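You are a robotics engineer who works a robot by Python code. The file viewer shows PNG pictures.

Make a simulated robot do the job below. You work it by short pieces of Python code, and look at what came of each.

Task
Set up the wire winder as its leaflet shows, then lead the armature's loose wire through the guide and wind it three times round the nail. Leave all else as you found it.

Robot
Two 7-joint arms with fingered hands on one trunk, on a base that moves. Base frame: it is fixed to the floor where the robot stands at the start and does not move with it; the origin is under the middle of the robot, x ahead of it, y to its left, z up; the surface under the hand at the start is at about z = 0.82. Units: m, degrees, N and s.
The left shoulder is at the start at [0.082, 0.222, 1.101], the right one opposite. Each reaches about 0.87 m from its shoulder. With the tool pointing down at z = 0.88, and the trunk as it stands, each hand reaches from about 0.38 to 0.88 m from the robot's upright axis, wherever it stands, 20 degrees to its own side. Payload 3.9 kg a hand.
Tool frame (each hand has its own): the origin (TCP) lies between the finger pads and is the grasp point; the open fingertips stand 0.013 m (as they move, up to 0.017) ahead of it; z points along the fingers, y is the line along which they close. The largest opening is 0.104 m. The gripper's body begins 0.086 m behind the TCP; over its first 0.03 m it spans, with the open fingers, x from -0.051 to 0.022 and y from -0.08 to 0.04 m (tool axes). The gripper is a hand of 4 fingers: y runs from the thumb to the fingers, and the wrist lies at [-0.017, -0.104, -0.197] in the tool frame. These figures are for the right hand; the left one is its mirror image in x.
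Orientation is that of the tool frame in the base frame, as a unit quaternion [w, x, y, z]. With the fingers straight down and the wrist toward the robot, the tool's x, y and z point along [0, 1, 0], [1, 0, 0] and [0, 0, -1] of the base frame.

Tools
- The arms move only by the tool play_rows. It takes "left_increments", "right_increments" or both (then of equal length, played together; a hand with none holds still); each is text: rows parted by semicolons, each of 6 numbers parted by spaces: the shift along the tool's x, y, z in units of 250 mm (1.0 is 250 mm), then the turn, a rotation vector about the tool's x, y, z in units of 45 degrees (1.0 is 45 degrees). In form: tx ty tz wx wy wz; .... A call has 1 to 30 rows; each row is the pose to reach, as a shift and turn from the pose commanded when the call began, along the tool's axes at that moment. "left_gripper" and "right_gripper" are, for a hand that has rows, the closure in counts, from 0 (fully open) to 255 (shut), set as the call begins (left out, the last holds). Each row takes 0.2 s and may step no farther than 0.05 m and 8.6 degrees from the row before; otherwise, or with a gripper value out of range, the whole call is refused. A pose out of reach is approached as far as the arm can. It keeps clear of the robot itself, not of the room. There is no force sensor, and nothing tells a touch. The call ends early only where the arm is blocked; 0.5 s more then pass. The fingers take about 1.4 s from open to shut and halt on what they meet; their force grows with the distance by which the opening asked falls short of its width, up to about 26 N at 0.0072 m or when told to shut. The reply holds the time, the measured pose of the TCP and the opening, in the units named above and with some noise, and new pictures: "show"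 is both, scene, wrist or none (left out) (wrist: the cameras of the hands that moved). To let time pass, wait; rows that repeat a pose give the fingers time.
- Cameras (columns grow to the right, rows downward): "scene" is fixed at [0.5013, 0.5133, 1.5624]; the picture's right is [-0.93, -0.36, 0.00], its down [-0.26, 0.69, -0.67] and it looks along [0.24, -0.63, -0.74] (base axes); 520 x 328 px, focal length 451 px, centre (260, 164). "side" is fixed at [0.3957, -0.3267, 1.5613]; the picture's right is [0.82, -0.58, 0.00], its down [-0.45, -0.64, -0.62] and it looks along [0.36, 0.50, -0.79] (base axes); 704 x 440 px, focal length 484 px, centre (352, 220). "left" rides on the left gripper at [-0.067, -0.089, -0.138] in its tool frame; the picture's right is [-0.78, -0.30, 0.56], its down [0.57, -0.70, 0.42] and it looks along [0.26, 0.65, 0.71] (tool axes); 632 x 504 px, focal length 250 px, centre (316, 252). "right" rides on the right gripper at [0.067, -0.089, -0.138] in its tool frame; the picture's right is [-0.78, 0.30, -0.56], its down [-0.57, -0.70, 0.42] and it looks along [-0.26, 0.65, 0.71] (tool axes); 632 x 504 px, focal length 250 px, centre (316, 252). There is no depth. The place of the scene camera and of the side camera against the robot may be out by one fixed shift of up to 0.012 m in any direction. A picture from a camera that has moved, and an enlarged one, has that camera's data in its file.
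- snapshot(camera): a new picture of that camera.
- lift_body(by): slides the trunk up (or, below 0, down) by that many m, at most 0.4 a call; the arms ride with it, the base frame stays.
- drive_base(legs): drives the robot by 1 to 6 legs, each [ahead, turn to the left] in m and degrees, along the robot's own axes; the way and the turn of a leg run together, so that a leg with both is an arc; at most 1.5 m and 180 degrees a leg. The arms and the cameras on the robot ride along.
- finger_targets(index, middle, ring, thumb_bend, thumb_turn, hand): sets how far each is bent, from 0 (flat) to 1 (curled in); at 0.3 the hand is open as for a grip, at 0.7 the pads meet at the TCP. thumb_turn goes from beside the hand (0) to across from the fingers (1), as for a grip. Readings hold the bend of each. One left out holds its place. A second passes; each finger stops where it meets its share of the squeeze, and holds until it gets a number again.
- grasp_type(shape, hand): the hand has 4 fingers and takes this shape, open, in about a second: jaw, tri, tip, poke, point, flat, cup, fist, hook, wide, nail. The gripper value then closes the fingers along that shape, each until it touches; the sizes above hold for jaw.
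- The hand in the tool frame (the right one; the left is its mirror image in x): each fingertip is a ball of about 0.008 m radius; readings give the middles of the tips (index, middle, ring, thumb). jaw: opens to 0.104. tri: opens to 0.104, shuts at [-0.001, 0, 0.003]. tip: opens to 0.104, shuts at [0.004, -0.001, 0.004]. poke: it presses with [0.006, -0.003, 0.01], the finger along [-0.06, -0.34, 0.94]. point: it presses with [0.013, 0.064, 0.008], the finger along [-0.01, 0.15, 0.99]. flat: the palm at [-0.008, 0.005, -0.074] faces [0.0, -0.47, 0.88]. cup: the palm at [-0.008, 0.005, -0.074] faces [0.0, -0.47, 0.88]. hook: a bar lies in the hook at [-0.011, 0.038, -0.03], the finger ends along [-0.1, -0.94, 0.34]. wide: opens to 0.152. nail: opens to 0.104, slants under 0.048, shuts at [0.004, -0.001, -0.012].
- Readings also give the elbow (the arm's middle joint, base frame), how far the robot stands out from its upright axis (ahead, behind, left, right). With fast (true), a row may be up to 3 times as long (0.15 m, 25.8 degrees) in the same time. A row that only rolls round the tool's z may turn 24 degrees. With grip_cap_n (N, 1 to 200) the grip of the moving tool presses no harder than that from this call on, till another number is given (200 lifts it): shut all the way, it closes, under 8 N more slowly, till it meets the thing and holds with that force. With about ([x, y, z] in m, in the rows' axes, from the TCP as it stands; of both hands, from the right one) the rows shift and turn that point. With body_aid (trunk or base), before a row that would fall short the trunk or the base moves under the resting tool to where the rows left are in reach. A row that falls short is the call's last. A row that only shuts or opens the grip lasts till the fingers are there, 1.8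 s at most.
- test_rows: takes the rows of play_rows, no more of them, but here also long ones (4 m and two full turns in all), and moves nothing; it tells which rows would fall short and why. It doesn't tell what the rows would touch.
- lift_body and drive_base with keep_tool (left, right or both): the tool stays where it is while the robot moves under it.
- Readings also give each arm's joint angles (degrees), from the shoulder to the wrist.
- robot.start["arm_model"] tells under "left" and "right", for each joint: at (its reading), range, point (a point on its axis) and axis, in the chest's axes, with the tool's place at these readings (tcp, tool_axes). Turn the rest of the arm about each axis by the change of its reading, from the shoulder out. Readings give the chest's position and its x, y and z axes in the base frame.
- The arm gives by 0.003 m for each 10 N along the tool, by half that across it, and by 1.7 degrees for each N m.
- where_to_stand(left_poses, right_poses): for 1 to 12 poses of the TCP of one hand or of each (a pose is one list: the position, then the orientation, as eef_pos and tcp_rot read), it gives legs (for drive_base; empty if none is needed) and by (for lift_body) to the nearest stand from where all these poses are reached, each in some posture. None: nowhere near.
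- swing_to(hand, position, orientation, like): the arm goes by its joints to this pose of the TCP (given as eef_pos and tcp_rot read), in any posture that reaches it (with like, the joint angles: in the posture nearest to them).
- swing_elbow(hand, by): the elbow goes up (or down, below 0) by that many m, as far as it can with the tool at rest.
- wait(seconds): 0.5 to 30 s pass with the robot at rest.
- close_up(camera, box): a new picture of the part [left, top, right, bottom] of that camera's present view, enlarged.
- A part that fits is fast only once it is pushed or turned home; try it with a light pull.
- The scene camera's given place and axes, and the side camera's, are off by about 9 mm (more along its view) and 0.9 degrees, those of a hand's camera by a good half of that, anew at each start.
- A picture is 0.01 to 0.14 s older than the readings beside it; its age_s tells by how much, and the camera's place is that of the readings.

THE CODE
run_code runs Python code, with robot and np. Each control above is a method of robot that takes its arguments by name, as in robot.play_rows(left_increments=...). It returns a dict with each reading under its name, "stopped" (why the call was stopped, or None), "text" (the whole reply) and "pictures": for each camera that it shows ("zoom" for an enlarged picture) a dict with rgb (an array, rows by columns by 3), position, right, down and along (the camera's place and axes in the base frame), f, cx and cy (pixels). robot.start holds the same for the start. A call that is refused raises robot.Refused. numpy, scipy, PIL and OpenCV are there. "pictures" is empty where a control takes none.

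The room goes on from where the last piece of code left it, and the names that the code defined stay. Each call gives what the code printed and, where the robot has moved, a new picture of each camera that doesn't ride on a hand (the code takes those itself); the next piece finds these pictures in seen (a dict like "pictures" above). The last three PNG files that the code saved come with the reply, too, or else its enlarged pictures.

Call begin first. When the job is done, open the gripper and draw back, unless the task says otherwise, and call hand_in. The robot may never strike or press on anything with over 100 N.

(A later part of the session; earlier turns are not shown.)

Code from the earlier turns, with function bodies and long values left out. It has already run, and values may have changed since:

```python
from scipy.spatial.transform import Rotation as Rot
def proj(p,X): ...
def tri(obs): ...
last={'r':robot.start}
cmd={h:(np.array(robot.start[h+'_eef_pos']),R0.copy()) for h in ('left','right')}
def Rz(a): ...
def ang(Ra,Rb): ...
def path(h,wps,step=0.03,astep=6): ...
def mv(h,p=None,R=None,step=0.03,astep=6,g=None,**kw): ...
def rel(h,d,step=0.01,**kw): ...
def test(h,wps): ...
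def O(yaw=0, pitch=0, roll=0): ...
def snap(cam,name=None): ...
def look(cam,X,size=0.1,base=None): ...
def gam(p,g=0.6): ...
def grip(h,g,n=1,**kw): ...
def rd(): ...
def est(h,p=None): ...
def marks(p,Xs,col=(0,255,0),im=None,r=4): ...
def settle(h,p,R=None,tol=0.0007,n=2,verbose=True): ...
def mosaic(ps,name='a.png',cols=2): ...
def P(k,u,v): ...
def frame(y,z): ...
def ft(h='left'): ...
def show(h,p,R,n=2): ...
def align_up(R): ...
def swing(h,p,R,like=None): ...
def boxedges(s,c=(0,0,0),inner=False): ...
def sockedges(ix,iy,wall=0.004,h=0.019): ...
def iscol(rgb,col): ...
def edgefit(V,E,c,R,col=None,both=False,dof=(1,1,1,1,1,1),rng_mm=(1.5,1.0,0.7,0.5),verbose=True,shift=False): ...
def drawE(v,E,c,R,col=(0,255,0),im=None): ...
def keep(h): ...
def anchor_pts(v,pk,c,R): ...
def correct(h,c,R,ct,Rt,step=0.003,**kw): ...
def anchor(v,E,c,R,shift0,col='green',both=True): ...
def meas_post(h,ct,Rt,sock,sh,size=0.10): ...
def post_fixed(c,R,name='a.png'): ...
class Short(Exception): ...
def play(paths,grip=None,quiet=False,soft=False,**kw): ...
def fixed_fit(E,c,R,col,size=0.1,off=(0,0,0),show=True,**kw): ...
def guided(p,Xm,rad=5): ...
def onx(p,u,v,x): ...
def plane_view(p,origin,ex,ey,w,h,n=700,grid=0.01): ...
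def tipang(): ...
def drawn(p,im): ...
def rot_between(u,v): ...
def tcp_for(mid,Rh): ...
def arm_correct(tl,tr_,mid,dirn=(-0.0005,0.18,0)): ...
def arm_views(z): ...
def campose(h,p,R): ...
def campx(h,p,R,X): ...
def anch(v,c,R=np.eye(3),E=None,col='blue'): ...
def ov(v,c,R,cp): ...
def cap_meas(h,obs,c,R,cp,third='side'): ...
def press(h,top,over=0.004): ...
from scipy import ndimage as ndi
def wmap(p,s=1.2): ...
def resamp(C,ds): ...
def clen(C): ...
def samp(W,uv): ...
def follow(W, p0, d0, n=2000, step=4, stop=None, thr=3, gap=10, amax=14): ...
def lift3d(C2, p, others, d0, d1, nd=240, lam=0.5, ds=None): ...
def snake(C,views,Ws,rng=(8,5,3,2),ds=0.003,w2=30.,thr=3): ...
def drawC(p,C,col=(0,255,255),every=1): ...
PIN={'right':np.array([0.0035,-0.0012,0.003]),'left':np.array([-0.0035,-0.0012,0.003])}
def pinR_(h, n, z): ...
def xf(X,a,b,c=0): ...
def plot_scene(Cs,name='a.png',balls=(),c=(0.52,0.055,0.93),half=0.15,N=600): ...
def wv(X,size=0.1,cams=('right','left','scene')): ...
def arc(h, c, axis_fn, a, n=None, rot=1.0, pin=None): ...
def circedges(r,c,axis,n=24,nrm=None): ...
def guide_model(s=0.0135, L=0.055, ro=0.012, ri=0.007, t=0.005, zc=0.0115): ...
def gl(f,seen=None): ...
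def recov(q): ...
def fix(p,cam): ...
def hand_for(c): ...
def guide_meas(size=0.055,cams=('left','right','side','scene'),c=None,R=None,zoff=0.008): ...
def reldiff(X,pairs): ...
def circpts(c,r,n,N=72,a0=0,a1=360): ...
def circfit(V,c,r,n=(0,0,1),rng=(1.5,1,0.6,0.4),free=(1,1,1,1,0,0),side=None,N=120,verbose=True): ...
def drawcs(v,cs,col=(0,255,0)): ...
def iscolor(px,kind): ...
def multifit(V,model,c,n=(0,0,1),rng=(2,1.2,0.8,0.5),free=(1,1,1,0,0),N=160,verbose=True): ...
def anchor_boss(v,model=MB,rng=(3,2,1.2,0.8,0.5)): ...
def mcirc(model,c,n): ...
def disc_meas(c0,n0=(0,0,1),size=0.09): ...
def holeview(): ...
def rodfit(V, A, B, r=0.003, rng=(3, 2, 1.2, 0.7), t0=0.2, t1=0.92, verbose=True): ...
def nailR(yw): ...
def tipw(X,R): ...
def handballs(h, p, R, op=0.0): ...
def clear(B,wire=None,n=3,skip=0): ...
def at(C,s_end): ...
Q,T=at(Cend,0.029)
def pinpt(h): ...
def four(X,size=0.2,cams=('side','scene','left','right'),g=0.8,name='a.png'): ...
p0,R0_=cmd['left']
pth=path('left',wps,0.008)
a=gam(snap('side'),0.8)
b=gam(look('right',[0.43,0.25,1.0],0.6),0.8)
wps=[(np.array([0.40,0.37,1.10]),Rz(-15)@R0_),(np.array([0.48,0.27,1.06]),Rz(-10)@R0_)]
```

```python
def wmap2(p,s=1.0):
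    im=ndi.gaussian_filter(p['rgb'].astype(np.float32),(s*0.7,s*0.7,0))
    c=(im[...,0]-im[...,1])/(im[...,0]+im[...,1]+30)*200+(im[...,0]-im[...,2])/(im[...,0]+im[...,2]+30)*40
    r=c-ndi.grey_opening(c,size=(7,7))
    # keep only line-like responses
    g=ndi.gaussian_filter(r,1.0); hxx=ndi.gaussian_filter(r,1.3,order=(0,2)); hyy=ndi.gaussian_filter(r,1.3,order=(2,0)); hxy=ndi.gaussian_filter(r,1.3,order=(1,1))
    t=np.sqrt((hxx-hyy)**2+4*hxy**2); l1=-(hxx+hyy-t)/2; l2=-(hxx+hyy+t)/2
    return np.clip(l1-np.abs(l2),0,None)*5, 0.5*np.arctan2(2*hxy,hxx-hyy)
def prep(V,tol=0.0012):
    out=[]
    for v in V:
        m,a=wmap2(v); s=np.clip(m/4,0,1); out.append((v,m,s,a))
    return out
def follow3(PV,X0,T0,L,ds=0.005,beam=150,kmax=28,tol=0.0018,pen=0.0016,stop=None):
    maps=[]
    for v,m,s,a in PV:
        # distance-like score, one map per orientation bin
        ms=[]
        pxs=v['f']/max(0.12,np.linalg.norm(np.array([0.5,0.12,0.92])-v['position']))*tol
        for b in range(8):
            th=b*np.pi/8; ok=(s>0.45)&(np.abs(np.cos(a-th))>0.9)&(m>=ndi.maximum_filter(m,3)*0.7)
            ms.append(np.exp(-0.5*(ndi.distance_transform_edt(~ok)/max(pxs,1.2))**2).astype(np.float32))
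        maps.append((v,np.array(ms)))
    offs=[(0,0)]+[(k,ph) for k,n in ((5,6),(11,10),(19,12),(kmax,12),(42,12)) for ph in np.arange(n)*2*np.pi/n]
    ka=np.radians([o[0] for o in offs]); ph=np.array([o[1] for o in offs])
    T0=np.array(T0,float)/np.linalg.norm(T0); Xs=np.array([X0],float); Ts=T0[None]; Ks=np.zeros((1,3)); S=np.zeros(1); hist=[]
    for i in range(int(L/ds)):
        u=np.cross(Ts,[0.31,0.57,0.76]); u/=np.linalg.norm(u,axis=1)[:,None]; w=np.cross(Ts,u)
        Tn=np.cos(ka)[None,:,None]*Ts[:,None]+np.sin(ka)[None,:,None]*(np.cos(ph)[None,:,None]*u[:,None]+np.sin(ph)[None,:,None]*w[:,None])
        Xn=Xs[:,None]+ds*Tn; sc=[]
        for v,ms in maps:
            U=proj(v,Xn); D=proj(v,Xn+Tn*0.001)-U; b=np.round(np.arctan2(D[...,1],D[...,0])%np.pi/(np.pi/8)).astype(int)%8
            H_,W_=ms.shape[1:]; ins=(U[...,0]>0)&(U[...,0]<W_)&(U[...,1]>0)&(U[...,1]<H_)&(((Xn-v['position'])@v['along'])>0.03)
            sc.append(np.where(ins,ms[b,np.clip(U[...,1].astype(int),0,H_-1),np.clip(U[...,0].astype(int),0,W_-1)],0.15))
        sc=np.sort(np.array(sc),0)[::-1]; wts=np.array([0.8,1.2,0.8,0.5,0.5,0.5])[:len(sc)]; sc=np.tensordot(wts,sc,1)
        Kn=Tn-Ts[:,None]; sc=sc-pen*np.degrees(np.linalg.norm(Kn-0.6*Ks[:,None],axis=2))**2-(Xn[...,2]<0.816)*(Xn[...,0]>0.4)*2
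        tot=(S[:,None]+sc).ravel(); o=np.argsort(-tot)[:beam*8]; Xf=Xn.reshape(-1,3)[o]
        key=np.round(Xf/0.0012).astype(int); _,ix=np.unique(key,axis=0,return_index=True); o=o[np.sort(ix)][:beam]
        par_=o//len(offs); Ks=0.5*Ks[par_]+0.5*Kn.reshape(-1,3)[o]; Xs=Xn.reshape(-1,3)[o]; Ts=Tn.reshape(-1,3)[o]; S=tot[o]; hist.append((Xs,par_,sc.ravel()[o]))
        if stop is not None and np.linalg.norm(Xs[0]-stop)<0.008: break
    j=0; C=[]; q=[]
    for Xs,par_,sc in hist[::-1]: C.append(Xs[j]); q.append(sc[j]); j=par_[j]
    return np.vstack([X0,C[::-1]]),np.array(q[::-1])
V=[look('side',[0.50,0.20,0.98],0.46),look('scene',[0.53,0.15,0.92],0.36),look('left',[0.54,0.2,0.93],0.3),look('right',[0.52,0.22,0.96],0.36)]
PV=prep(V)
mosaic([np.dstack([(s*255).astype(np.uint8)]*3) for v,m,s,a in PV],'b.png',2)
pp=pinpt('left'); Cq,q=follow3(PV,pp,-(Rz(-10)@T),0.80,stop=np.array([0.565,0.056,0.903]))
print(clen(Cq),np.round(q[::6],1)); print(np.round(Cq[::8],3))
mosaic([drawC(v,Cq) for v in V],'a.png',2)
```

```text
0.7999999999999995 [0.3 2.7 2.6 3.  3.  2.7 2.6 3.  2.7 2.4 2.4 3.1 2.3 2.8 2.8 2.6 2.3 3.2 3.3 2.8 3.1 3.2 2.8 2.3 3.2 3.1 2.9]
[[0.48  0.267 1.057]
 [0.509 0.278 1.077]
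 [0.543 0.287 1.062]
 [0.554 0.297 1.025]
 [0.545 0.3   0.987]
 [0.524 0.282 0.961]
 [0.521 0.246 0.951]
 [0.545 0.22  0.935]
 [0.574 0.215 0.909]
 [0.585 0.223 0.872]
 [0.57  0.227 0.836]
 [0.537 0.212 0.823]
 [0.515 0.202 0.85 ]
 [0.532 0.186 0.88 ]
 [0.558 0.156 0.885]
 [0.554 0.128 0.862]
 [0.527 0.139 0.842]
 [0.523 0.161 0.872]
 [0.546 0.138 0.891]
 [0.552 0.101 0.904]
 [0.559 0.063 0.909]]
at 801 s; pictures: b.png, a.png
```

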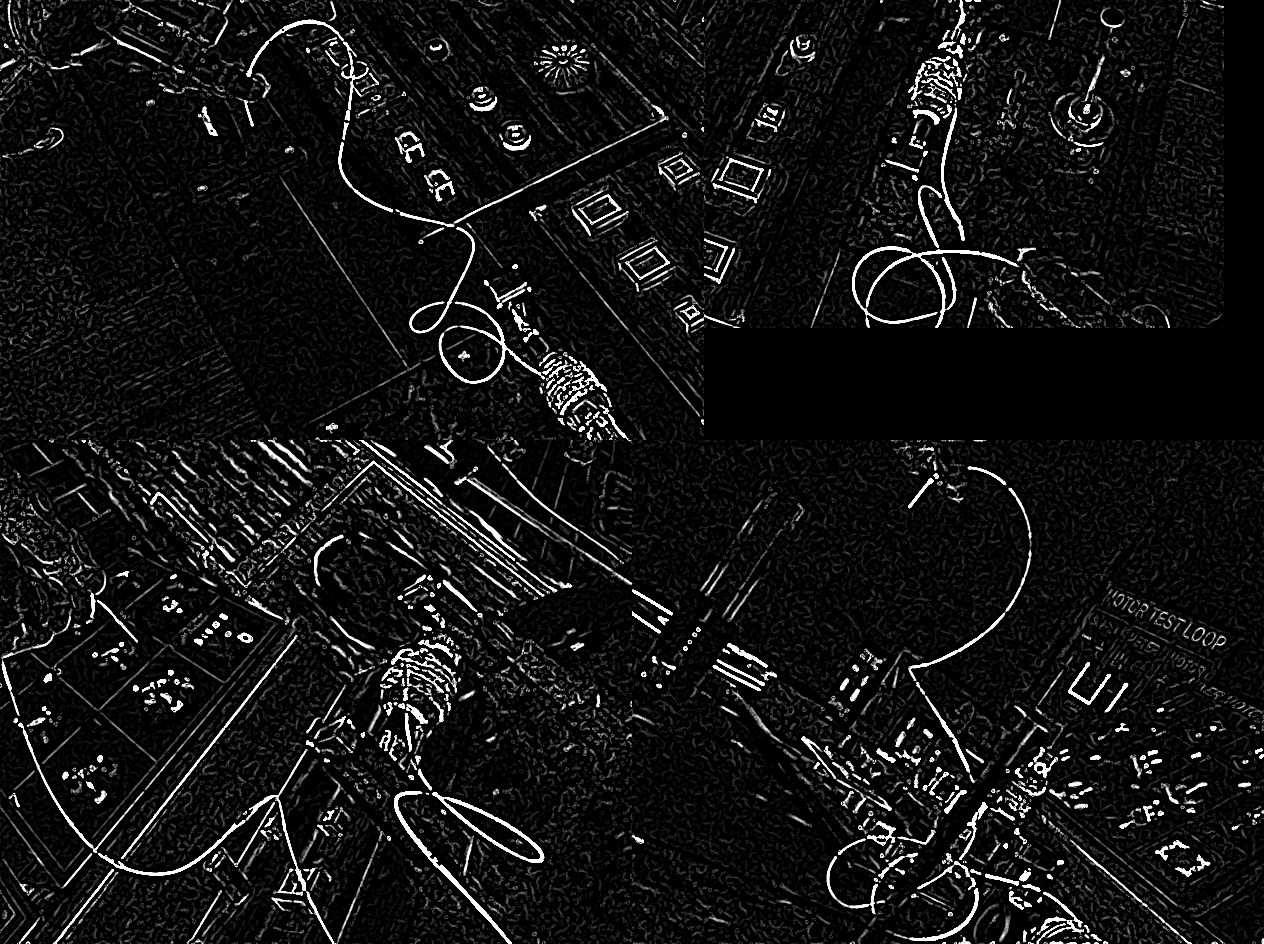

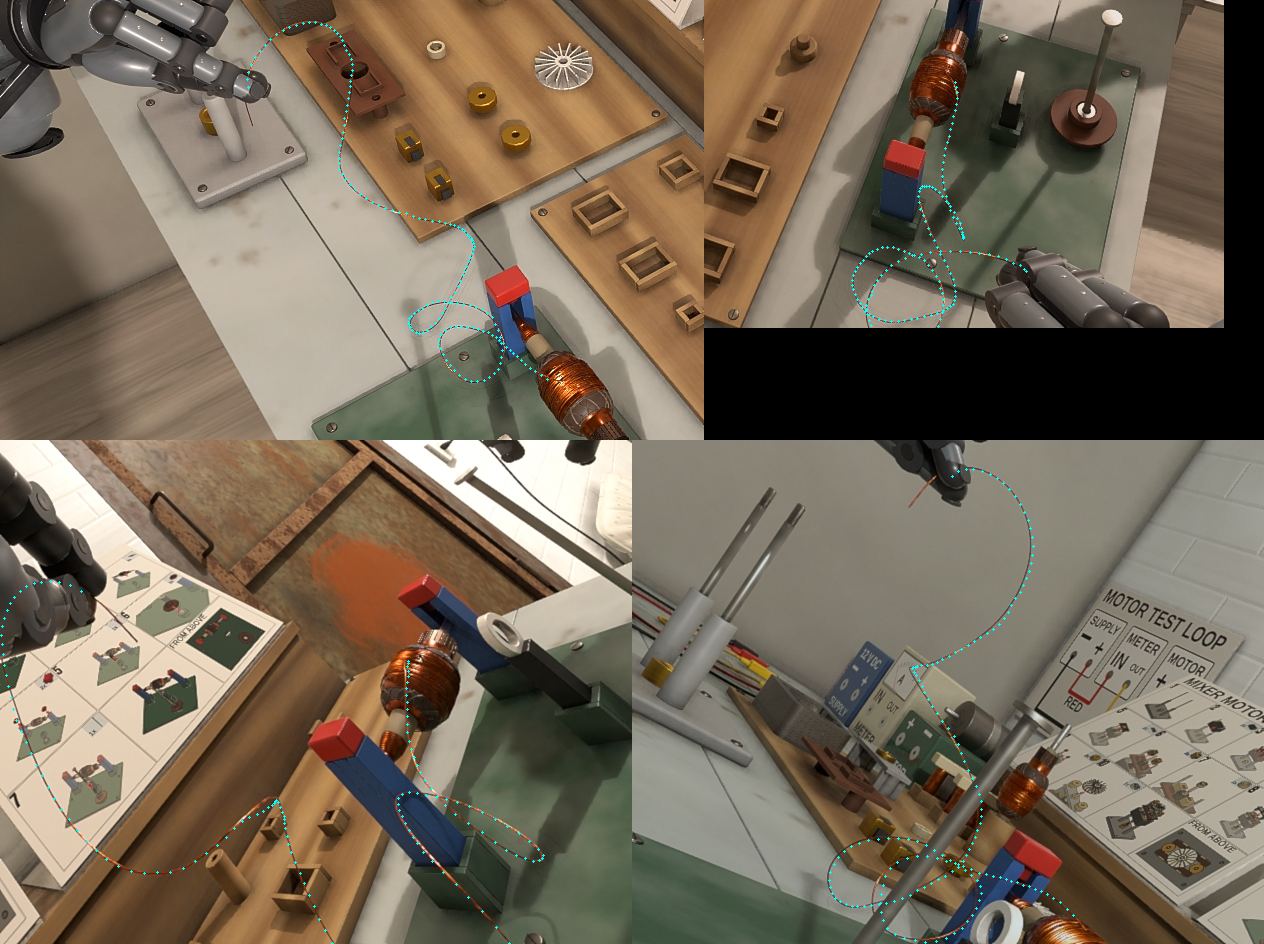

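```python
tipE,r_=tri([P(0,253,125),P(2,137,641),P(3,909,507)]); print(tipE,r_,np.linalg.norm(tipE-pp))
Cs=snake(Cq[:34][::-1],V,[m*2 for v,m,s,a in PV],rng=(5,3,2),w2=100)
Cs=np.vstack([Cs,tipE]); 
for s in (0.01,0.03,0.05,0.07,0.09): print(s,*[np.round(x,3) for x in at(Cs,s)])
def hh(B1,B2): return float((np.linalg.norm(B1[:,None,:3]-B2[None,:,:3],axis=2)-B1[:,3:4]-B2[None,:,3]).min())
def grasp_pose(h,Q,T,z0,al,side=1):
    # T points to the wire's free end; side=1: the free end lies on the index side
    z0=np.array(z0,float); z0=z0-T*(z0@T); z0/=np.linalg.norm(z0); a=np.radians(al)
    z=np.cos(a)*z0+np.sin(a)*T; t=np.cos(a)*T-np.sin(a)*z0
    x=t*side*(1 if h=='right' else -1); n=np.cross(z,x); R=pinR_(h,n,z); return Q-R@PIN[h],R
BL=handballs('left',*est('left'))
Q,T7=at(Cs,0.07)
for az in (20,35,50,65):
  for al in (-15,0,15):
    p_,R_=grasp_pose('right',Q,T7,[0,np.sin(np.radians(az)),-np.cos(np.radians(az))],al)
    B=handballs('right',p_,R_,0.012); print(az,al,round(hh(B,BL)*1e3,1),clear(B,Cq[22:],2),show('right',p_,R_,1))
```

```text
[0.4725 0.2661 1.0285] [0.0012, 0.0009, 0.0013] 0.02909063376573886
0.01 [0.475 0.267 1.038] [-0.265 -0.089 -0.96 ]
0.03 [0.48  0.269 1.057] [-0.31  -0.096 -0.946]
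0.05 [0.492 0.272 1.072] [-0.831 -0.246 -0.499]
0.07 [0.511 0.278 1.077] [-0.957 -0.289 -0.005]
0.09 [0.529 0.284 1.073] [-0.848 -0.286  0.447]
20 -15 8.1 [('wire', 53.7), ('lever', 162.7)] [([114, 32, -92, 98, 77, -18, 42], 46)]
20 0 11.7 [('wire', 52.4), ('lever', 161.2)] [([105, 25, -74, 83, 111, -39, 7], 48)]
20 15 12.6 [('wire', 51.5), ('lever', 159.8)] [([93, 9, -48, 63, 102, -68, 0], 31)]
35 -15 9.1 [('wire', 52.6), ('head', 164.7)] [([103, 34, -94, 92, 4, 0, 110], 51)]
35 0 10.3 [('wire', 53.8), ('lever', 165.0)] [([105, 30, -95, 77, -3, 23, 126], 45)]
35 15 11.0 [('wire', 54.6), ('lever', 163.3)] [([103, 20, -94, 57, -3, 46, 133], 38)]
50 -15 7.0 [('wire', 50.3), ('head', 111.9)] [([79, 31, -75, 94, 4, -3, 95], 49)]
50 0 8.3 [('wire', 51.4), ('head', 135.5)] [([88, 30, -83, 81, 6, 19, 109], 52)]
50 15 9.5 [('wire', 52.1), ('postL', 163.8)] [([92, 22, -87, 63, 6, 42, 120], 44)]
65 -15 4.9 [('wire', 48.5), ('head', 58.5)] [([58, 20, -60, 94, 8, -1, 76], 43)]
65 0 5.8 [('wire', 49.4), ('head', 84.6)] [([73, 25, -71, 83, 14, 19, 92], 47)]
65 15 6.8 [('wire', 49.9), ('head', 122.4)] [([82, 20, -80, 65, 15, 42, 105], 42)]
at 801 s; pictures: none, as the robot has not moved
```

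```python
Tst=at(Cs,0.018)[1]; Q5,T5=at(Cs,0.05); an=np.cross(Tst,at(Cs,0.07)[1]); an/=np.linalg.norm(an); an*=-np.sign(an[1]); print('stick',Tst,'arch normal',an)
zL=np.cos(np.radians(40))*an+np.sin(np.radians(40))*Tst; alL=np.degrees(np.arcsin(zL@T5)); pL,RL=grasp_pose('left',Q5,T5,zL,alL)
BL2=handballs('left',pL,RL,0.008); print(alL,np.round(RL[:,2],2),ang(RL,cmd['left'][1]),show('left',pL,RL),clear(handballs('left',pL,RL),Cs[:-24],2))
res_=[]
for s in (0.11,0.13):
  Q,T_=at(Cs,s); u=np.array([0,1.,0]); u-=T_*(u@T_); u/=np.linalg.norm(u); w=np.cross(T_,u)
  for az in (-60,-30,0,30,60):
    for al in (-30,0,30):
      for side in (1,-1):
        p_,R_=grasp_pose('right',Q,T_,np.cos(np.radians(az))*u+np.sin(np.radians(az))*w,al,side)
        B=handballs('right',p_,R_,0.012); c1=min(hh(B,BL),hh(B,BL2))*1e3; c2=clear(B,Cq[34:],1)[0]
        if c1>15 and c2[1]>15:
            so=show('right',p_,R_,1)
            if so and so[0][1]>20: res_.append((s,az,al,side,round(c1),c2,so[0],np.round(R_[:,2],2).tolist(),p_,R_))
for r_ in res_: print(r_[:8])
```

```text
stick [-0.2649 -0.0893 -0.9601] arch normal [ 0.2889 -0.9573  0.0093]
27.182550141456968 [ 0.05 -0.79 -0.61] 37.74094069787976 [([19, 96, -32, 96, 9, 70, 87], 45), ([14, 61, 3, 87, -34, 78, 117], 36)] [('wire', 31.8), ('lever', 78.6)]
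(0.11, 30, 0, 1, 16, ('wire', 68.6), ([95, 26, -98, 81, 63, 23, 119], 48), [-0.52, 0.84, -0.12])
(0.11, 30, 30, 1, 19, ('postL', 25.3), ([86, 3, -104, 42, 54, 63, 146], 25), [-0.73, 0.62, 0.3])
(0.11, 60, -30, 1, 20, ('wire', 71.4), ([82, 13, -50, 76, 85, -53, 40], 36), [-0.4, 0.53, -0.74])
(0.13, 0, 0, 1, 18, ('wire', 30.3), ([47, 7, -41, 81, -133, 18, -78], 29), [-0.06, 0.98, 0.2])
(0.13, 30, -30, 1, 21, ('wire', 55.1), ([70, 16, -54, 89, 58, -45, 93], 38), [-0.33, 0.84, -0.43])
(0.13, 30, 0, 1, 27, ('wire', 49.0), ([99, 22, -106, 78, 69, 29, 136], 35), [-0.53, 0.85, 0.04])
(0.13, 60, -30, 1, 30, ('wire', 56.4), ([84, 6, -46, 58, 98, -61, 37], 29), [-0.62, 0.53, -0.58])
at 801 s; pictures: none, as the robot has not moved
```

```python
pR,RR=res_[2][8:]; QR=pR+RR@PIN['right']; zR=RR[:,2]
mv('right',[0.50,-0.19,1.10],O(50,45))
swing('right',[0.60,0.02,1.16],RR,like=[82,13,-50,76,85,-53,40])
grip('right',200,grip_cap_n=5)
play({'right':path('right',[(pR-zR*0.09,RR),(pR-zR*0.025,RR)],0.02)}); settle('right',pR-zR*0.025)
def fitwire(C,X,size=0.1,cams=('left','right','side'),rng=(14,8,5,3),name='a.png',extra=(),w2=100):
    V=[look(k,X,size) for k in cams]; Ws=[wmap2(v,1.3)[0]*2 for v in V]
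    C=snake(C,V,Ws,rng=rng,w2=w2)
    ims=[]
    for v in V:
        o=drawC(gam(v,0.75),C); 
        if len(extra): o=drawn(v,marks(o,list(extra)))
        ims.append(o)
    if name: mosaic(ims,name,2 if len(V)==4 else 3)
    return C
Cs2=fitwire(Cs[:-10],QR,0.13,extra=[QR,pinpt('right')])
k=np.argmin(np.linalg.norm(Cs2-QR,axis=1)); print(Cs2[k]-QR)
```

```text
right pos [ 0.4997 -0.1907  1.1009] err mm [-0.3 -0.7  0.9] aerr 0.16 w 0.0343 t 802.8 stop None
right pos [0.5997 0.0183 1.1602] err mm [-0.3 -1.7  0.2] aerr 0.14 w 0.0343 t 806.8 stop None
[89.9, 53.9, -55.1, 81.3, 128.5, -63.0, 17.2]
right pos [0.5587 0.2726 1.0796] err mm [ 1.5 -0.2  1. ] aerr 0.27 w 0.0249 t 811.5 stop None
settled [0.5569 0.2728 1.0784] err [-0.3 -0.  -0.2] cmd off [-0.2  0.7 -0.5]
[-0.0003  0.0004  0.0003]
at 812 s; pictures: scene, side, a.png
```

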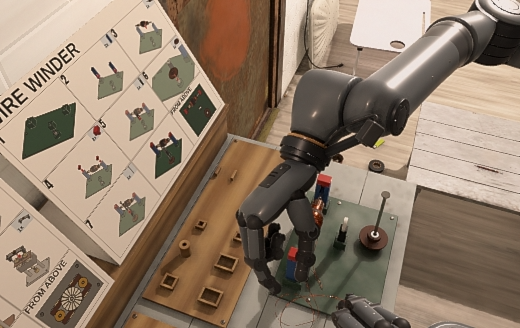

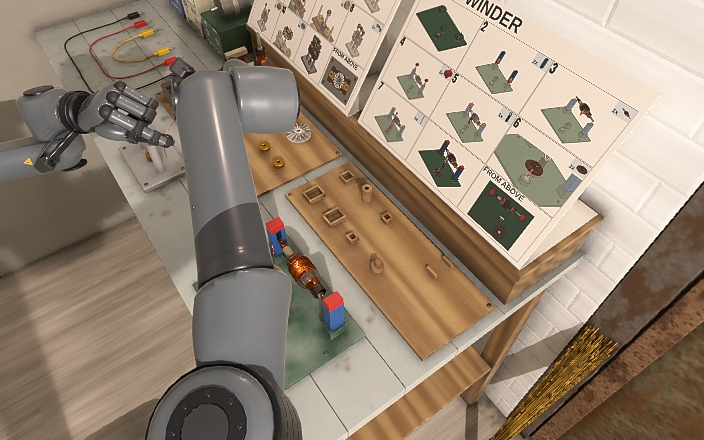

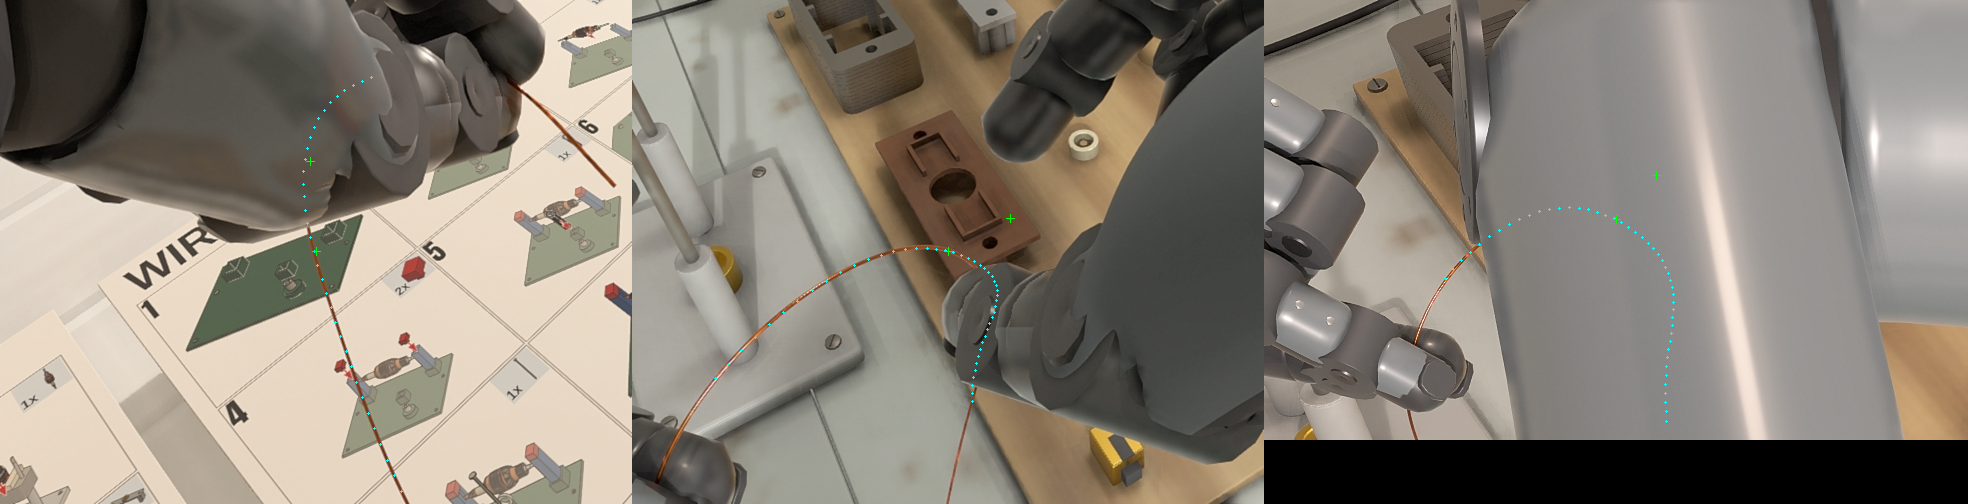

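```python
rel('right',zR*0.025,step=0.005); settle('right',pR,n=1)
V0=[gam(look(k,QR,0.07),0.7) for k in ('right','left','scene')]
grip('right',232,grip_cap_n=5); grip('right',255,grip_cap_n=5); rd(); print(last['r']['right_fingertips'])
V=[gam(look(k,QR,0.07),0.7) for k in ('right','left','scene')]
mosaic([drawn(v,marks(v,[QR])) for v in V0+V],'a.png',3)
```

```text
right pos [0.5475 0.2866 1.0601] err mm [ 0.6 -0.3  0.6] aerr 0.15 w 0.0249 t 813.4 stop None
settled [0.5467 0.2865 1.0604] err [-0.4  0.3  0.3] cmd off [-0.2  0.7 -0.5]
[[0.0072, 0.0021, 0.0043], [-0.0115, -0.0025, -0.0524], [-0.0306, -0.0073, -0.0604], [-0.0013, -0.0051, 0.0031]]
at 816 s; pictures: scene, side, a.png
```

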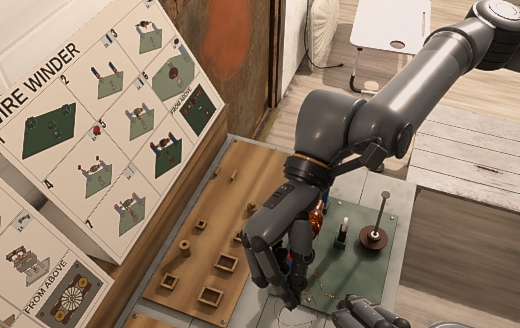

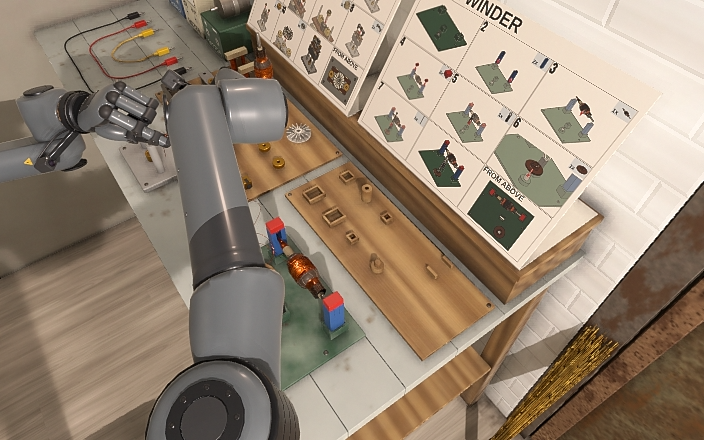

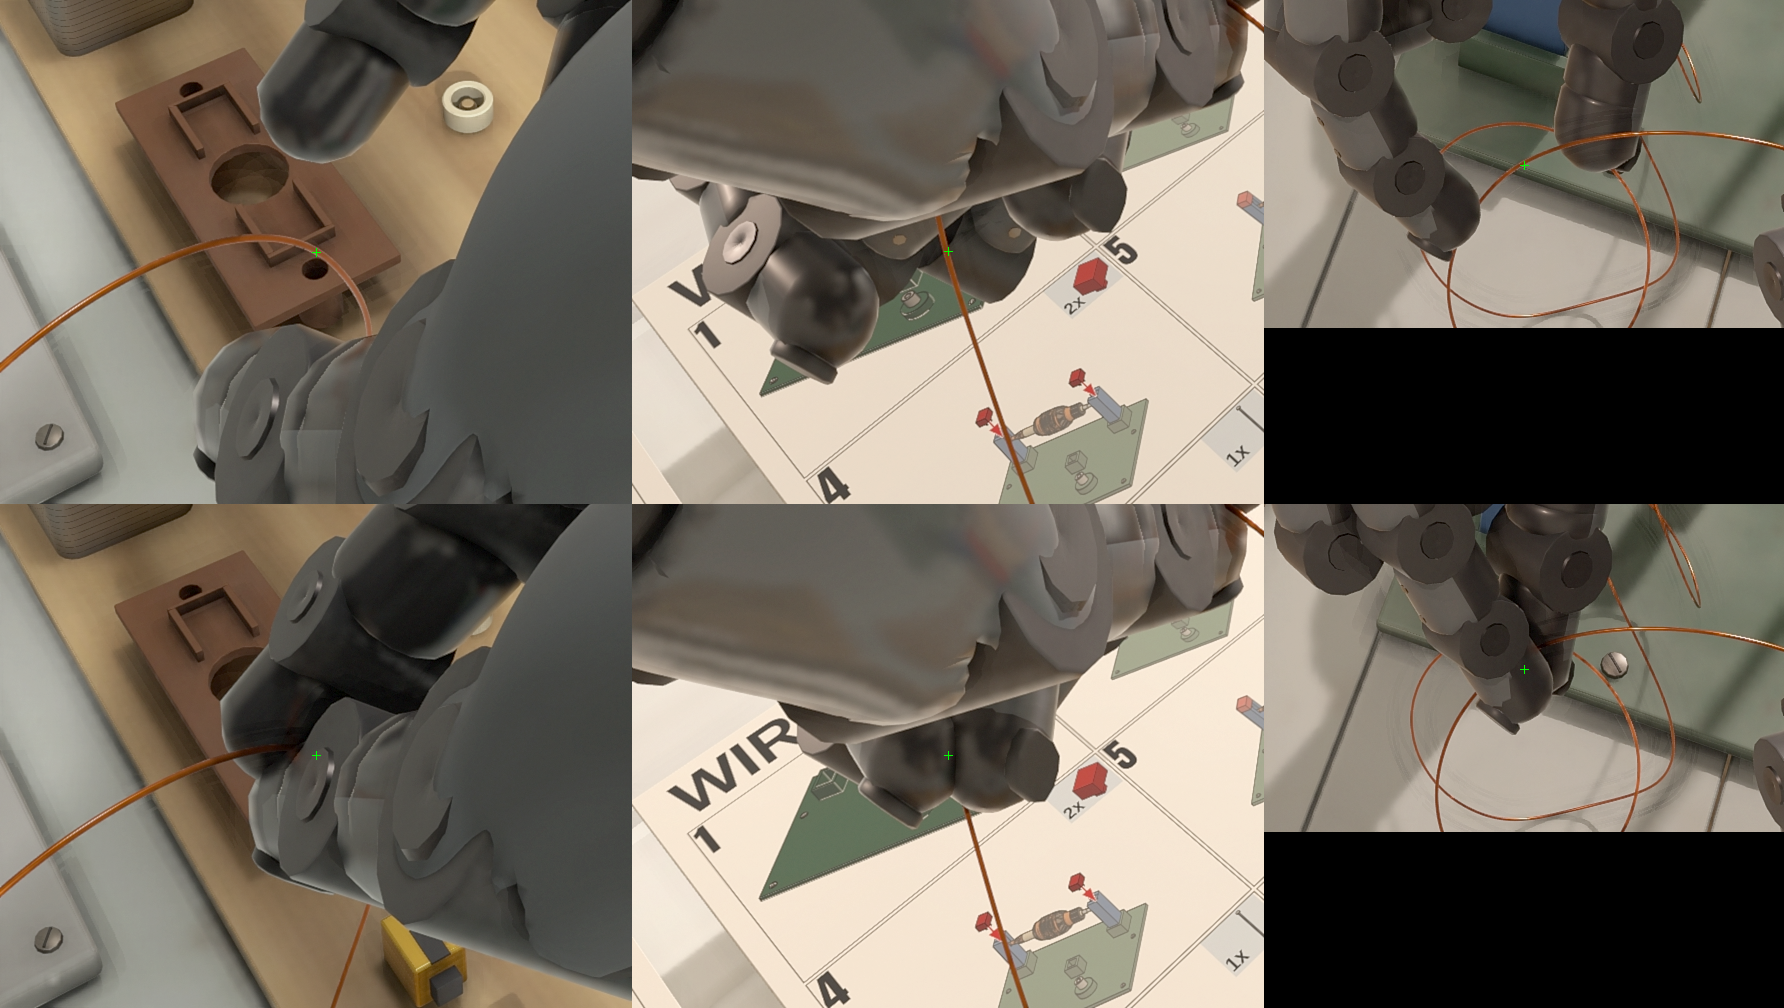

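```python
grip('left',228); grip('left',200)
rel('left',-cmd['left'][1][:,2]*0.03,step=0.006); robot.wait(seconds=1.0); rd()
def trace(X0,T0,L,X,size,cams=('side','scene','left','right'),stop=None,name='a.png',ds=0.005,sizes=None,**kw):
    V=[look(k,X,size if sizes is None else sizes[i]) for i,k in enumerate(cams)]; PV=prep(V)
    C,q=follow3(PV,X0,T0,L,ds=ds,stop=stop,**kw)
    if name: mosaic([drawC(gam(v,0.8),C) for v in V],name,2 if len(V)==4 else 3)
    last['V']=V; last['PV']=PV
    return C,q
Ce,q=trace(pinpt('right'),at(Cs,0.11)[1],0.11,[0.51,0.275,1.055],0.13); print(np.round(q,1)); print(np.round(Ce[::2],4))
```

```text
left pos [0.4605 0.2904 1.0718] err mm [-0.3  0.7 -0.1] aerr 0.12 w 0.0238 t 819.2 stop None
[2.  1.9 1.5 1.9 1.8 1.8 1.8 2.  2.4 2.7 2.8 3.1 3.1 3.  2.9 3.  2.8 2.9 2.1 2.2 1.8 2.7]
[[0.5427 0.2893 1.0603]
 [0.5373 0.2874 1.0685]
 [0.5311 0.2839 1.0755]
 [0.5231 0.2828 1.0813]
 [0.5136 0.2823 1.0842]
 [0.5037 0.2827 1.0853]
 [0.4937 0.2834 1.0853]
 [0.4838 0.2843 1.0842]
 [0.4746 0.2854 1.0804]
 [0.4665 0.2876 1.0752]
 [0.4584 0.2886 1.0695]
 [0.4507 0.2886 1.0631]]
at 821 s; pictures: scene, side, a.png
```

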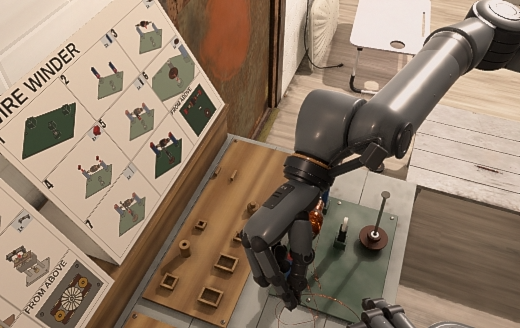

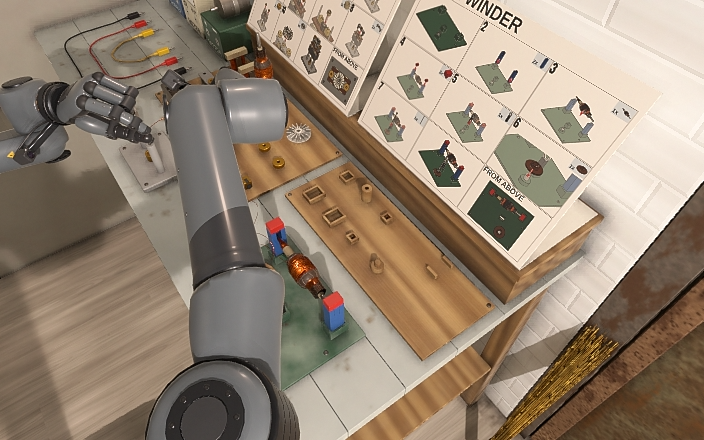

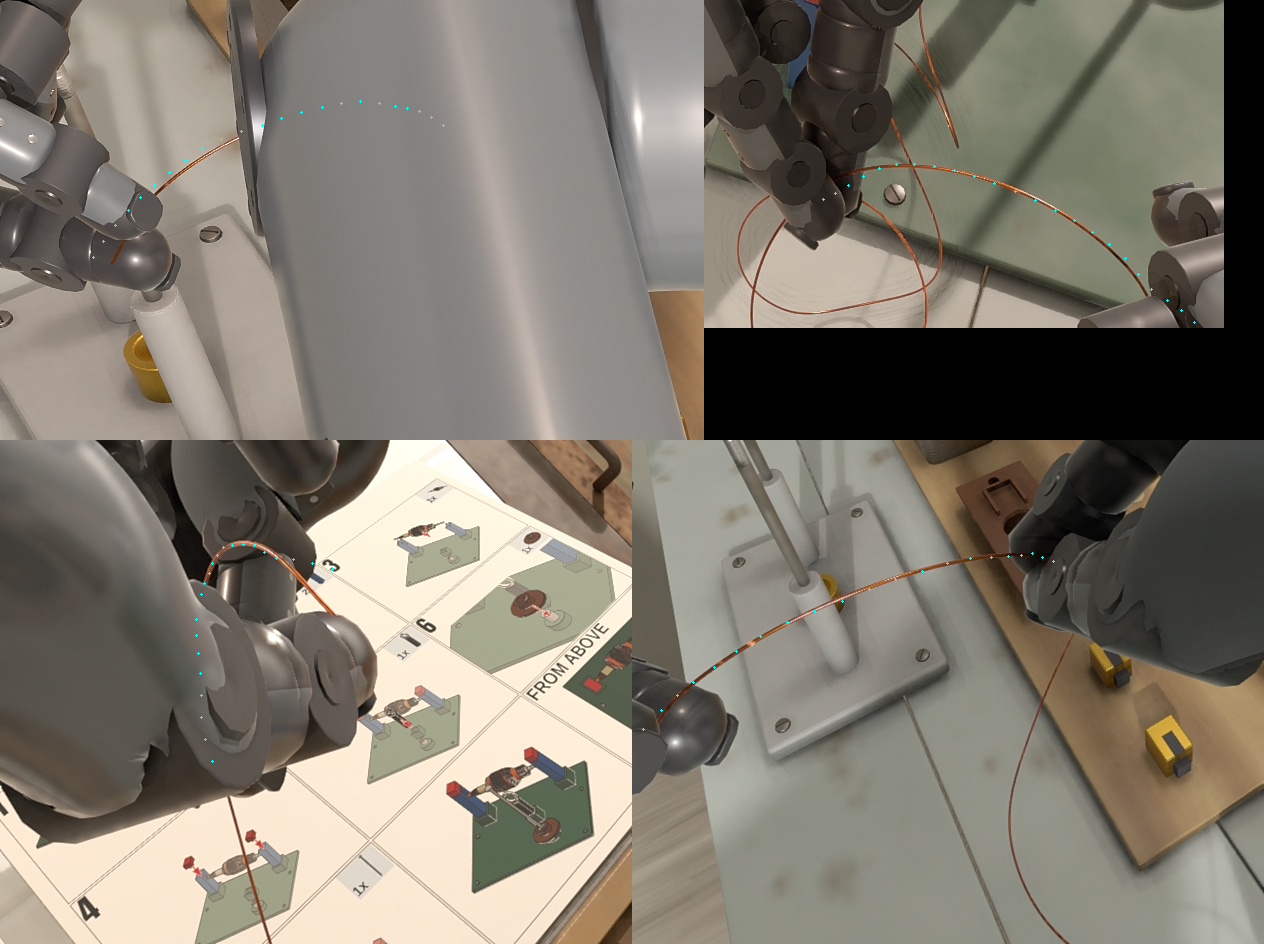

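```python
RLc=cmd['left'][1]
grip('left',170)
V0=[gam(look(k,[0.48,0.28,1.065],0.13),0.7) for k in ('side','scene','right')]
rel('left',-RLc[:,1]*0.005-RLc[:,2]*0.035,step=0.006); robot.wait(seconds=1.5); rd()
V=[gam(look(k,[0.48,0.28,1.065],0.13),0.7) for k in ('side','scene','right')]
mosaic(V0+V,'a.png',3)
```

```text
left pos [0.4376 0.3153 1.0811] err mm [-0.2  0.5 -0.3] aerr 0.12 w 0.0359 t 823.0 stop None
at 825 s; pictures: scene, side, a.png
```

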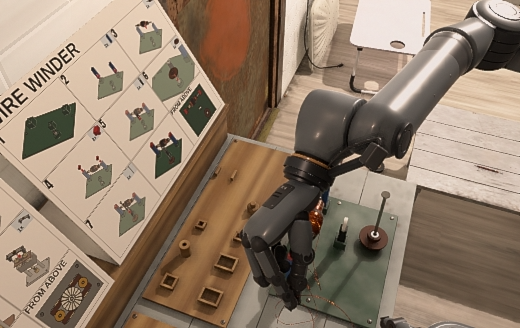

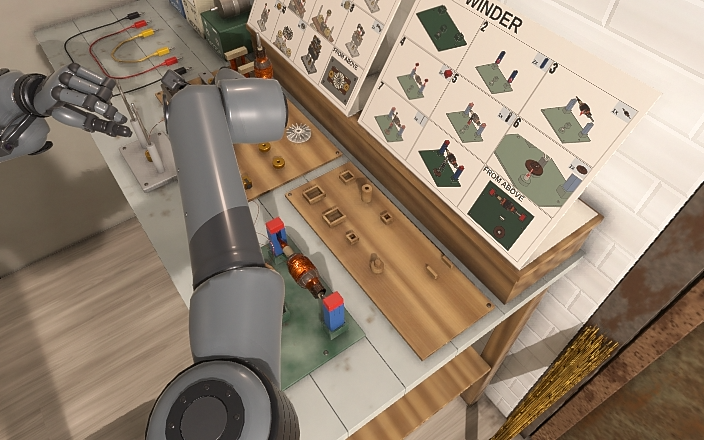

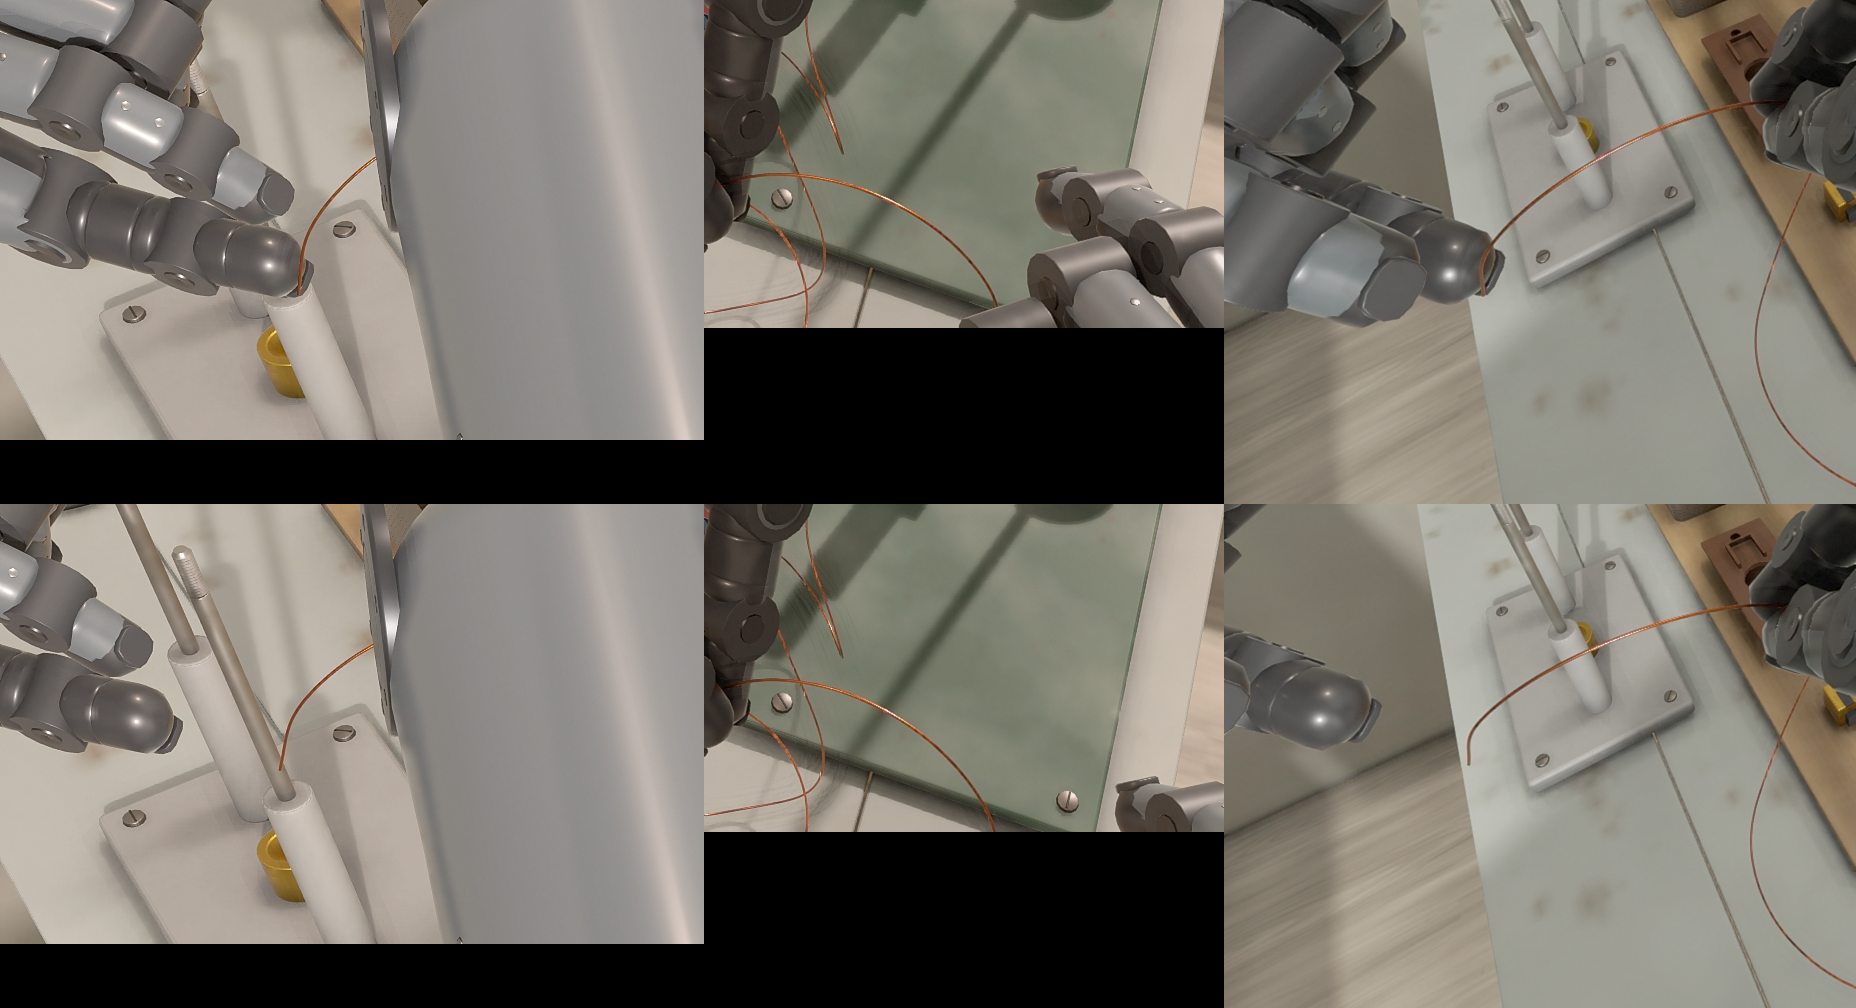

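```python
tipE,r_=tri([P(3,280,770),P(5,1469,765)]); print(tipE,r_)
Ce,q=trace(tipE,[0.5,-0.1,0.85],0.10,[0.495,0.285,1.06],0.13,ds=0.004); print(np.round(q,1))
Ce=snake(Ce[::-1],last['V'],[m*2 for v,m,s,a in last['PV']],rng=(6,4,3),w2=100)
for s in (0.005,0.015,0.03,0.05,0.07,0.09): print(s,*[np.round(x,3) for x in at(Ce,s)])
mosaic([drawC(gam(v,0.8),Ce) for v in last['V']],'a.png',2)
```

```text
[0.4616 0.3005 1.0449] [0.0009, 0.0009]
[2.4 2.2 2.1 2.5 3.  3.  3.  2.9 3.1 3.1 3.1 3.1 3.  2.7 2.7 2.6 2.8 2.8 2.7 2.7 1.7 2.6 2.3 2.6 2.5]
0.005 [0.463 0.3   1.049] [-0.135  0.258 -0.957]
0.015 [0.466 0.297 1.058] [-0.396  0.316 -0.862]
0.03 [0.474 0.292 1.069] [-0.687  0.321 -0.652]
0.05 [0.49  0.287 1.08 ] [-0.914  0.174 -0.365]
0.07 [0.509 0.285 1.083] [-0.992  0.113  0.049]
0.09 [0.526 0.281 1.081] [-0.947  0.315  0.066]
at 825 s; pictures: a.png
```

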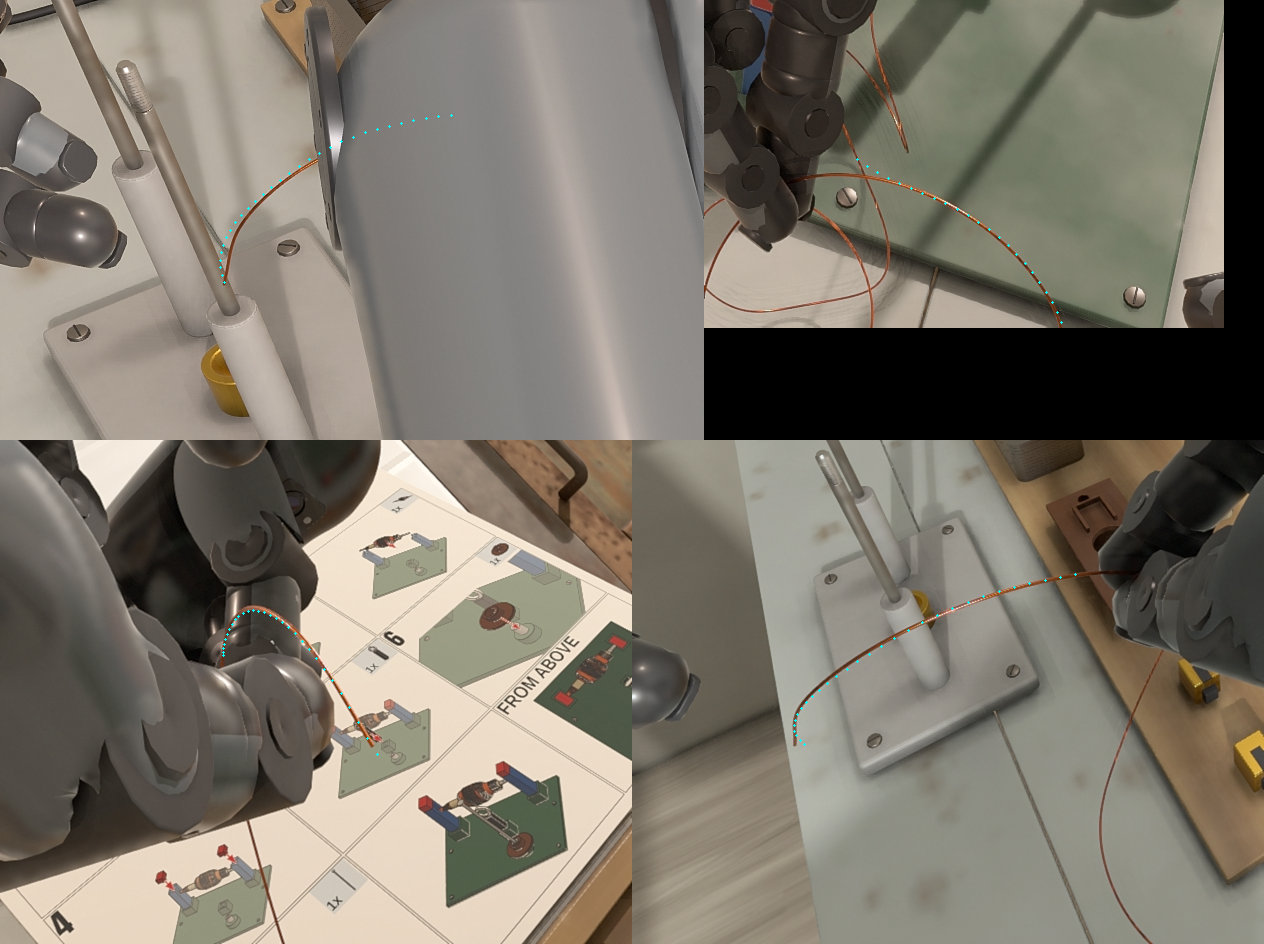

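```python
from scipy.optimize import minimize
RING=np.array([0.5152,0.0386,0.8928])
HB0={h:handballs(h,np.zeros(3),np.eye(3)) for h in ('left','right')}
def hb(h,p,R): B=HB0[h].copy(); B[:,:3]=p+B[:,:3]@R.T; return B
def dirv(head,slope): a,b=np.radians(head),np.radians(slope); return np.array([np.cos(a)*np.cos(b),np.sin(a)*np.cos(b),-np.sin(b)])
def thread_pose(Ct,s,head,slope,roll,c=None):
    # Ct: wire in the tool frame (tip last); the wire's point s from the tip sits at the ring's centre
    X,T=at(Ct,max(s,0.003)); X=X+T*max(0,0.003-s)
    d=dirv(head,slope); F=frame(np.array([0,0,1.])-T*T[2],T); Gf=frame([0,0,-1.],d)
    R=Rot.from_rotvec(d*np.radians(roll)).as_matrix()@Gf@F.T
    return (RING if c is None else c)-R@X,R
def thread_eval(Ct,x,send,h='left',verbose=False):
    out=[];cl=[]
    for u in np.linspace(0,1,6):
        s=-0.007+(send+0.007)*u; a=np.array(x[:3])*(1-u)+np.array(x[3:])*u
        p,R=thread_pose(Ct,s,180+a[0],a[1],a[2]); c=clear(hb(h,p,R),None,1)[0]
        Wb=p+Ct[:max(2,len(Ct)-int(0.06/0.003))]@R.T; cw=clear(np.c_[Wb,np.full(len(Wb),0.0005)],None,1)[0]
        th=np.arccos(np.cos(np.radians(a[0]))*np.cos(np.radians(a[1]))); opn=(16*np.cos(th)-6*np.sin(th))/2
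        cl.append((c,cw,round(float(opn),1))); out.append((p,R))
    if verbose:
        for c,(p,R) in zip(cl,out): print(c,np.round(p,3),np.round(R[:,2],2),np.round(R[:,1],2))
    return cl,out
def thread_cost(x,Ct,send):
    cl,out=thread_eval(Ct,x,send); J=0
    for i,(c,cw,opn) in enumerate(cl): J+=np.exp(-c[1]/2.5)*3+np.exp(-cw[1]/3)*0.5+np.exp(-(opn-3)/1.2)*(1.5 if i<3 else 0.5)
    J+=1e-4*np.sum((np.array(x[:3])-x[3:])**2)*0.3
    z=out[-1][1][:,2]; J+=0.5*np.sum((z-[-0.25,-0.15,-0.955])**2)
    return J
BR=handballs('right',*est('right')); Q5,T5=at(Ce,0.05); an=np.cross(at(Ce,0.012)[1],at(Ce,0.065)[1]); an/=np.linalg.norm(an); an*=-np.sign(an[1]); an-=T5*(an@T5); an/=np.linalg.norm(an); w=np.cross(T5,an); w*=np.sign(w[2]); print(an,w)
cands=[]
for az in (-25,0,25,50):
    for al in (15,30):
        p_,R_=grasp_pose('left',Q5,T5,np.cos(np.radians(az))*an+np.sin(np.radians(az))*w,al)
        Ct=(Ce-p_)@R_; so=minimize(thread_cost,[10,20,0,5,10,0],args=(Ct,0.031),method='Powell',options=dict(maxfev=500,xtol=0.5,ftol=1e-2))
        cl,out=thread_eval(Ct,so.x,0.031); cands.append((az,al,p_,R_,so.x))
        print(az,al,round(so.fun,2),np.round(so.x),min(c[0][1] for c in cl),min(c[1][1] for c in cl),'hh',round(hh(handballs('left',p_,R_,0.01),BR)*1e3),show('left',p_,R_,1),show('left',*out[-1],1))
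```

```text
[-0.0698 -0.9569 -0.2819] [-0.3986 -0.2323  0.8872]
-25 15 5.18 [ 33.  34. -85. -30.  26.  19.] 3.3 -0.5 hh 26 [([41, 89, -46, 81, -5, 87, 97], 28)] [([72, 67, -84, 96, -35, 37, 120], 48)]
-25 30 3.32 [  6.  37. -71. -33.  24.   1.] 2.9 1.8 hh 14 [([59, 81, -60, 70, -10, 100, 106], 14)] [([58, 50, -48, 111, 82, -73, 2], 32)]
0 15 4.17 [ 20.  33. -79. -26.   8.   3.] 2.5 -0.5 hh 14 [([42, 77, -51, 73, 10, 98, 94], 16)] [([51, 52, -45, 116, 77, -66, 4], 27)]
0 30 2.26 [  2.  26. -41. -32.  19.   7.] 3.7 4.4 hh 4 [([55, 70, -62, 61, 6, 112, 101], 3)] [([53, 51, -44, 111, 87, -69, -4], 33)]
25 15 2.85 [ -1.  30.  -9. -36.   8.   4.] 2.9 5.6 hh -1 [([31, 44, -15, 62, -4, 105, 116], 9)] [([79, 66, -85, 97, -54, 38, 131], 40)]
25 30 1.82 [  5.  30.  -4. -28.   8.   2.] 4.2 8.0 hh -10 [] [([56, 50, -47, 110, 85, -72, -3], 34)]
50 15 2.33 [  8.  21.  -0. -31.   5.   2.] 2.8 12.6 hh -14 [([30, 29, -10, 63, 6, 105, 122], 9)] [([78, 67, -85, 99, -56, 37, 129], 43)]
50 30 1.3 [ -0.  22.  -7. -23.   5.   4.] 4.2 12.8 hh -15 [] [([54, 51, -45, 110, 87, -70, -7], 33)]
at 825 s; pictures: none, as the robot has not moved
```

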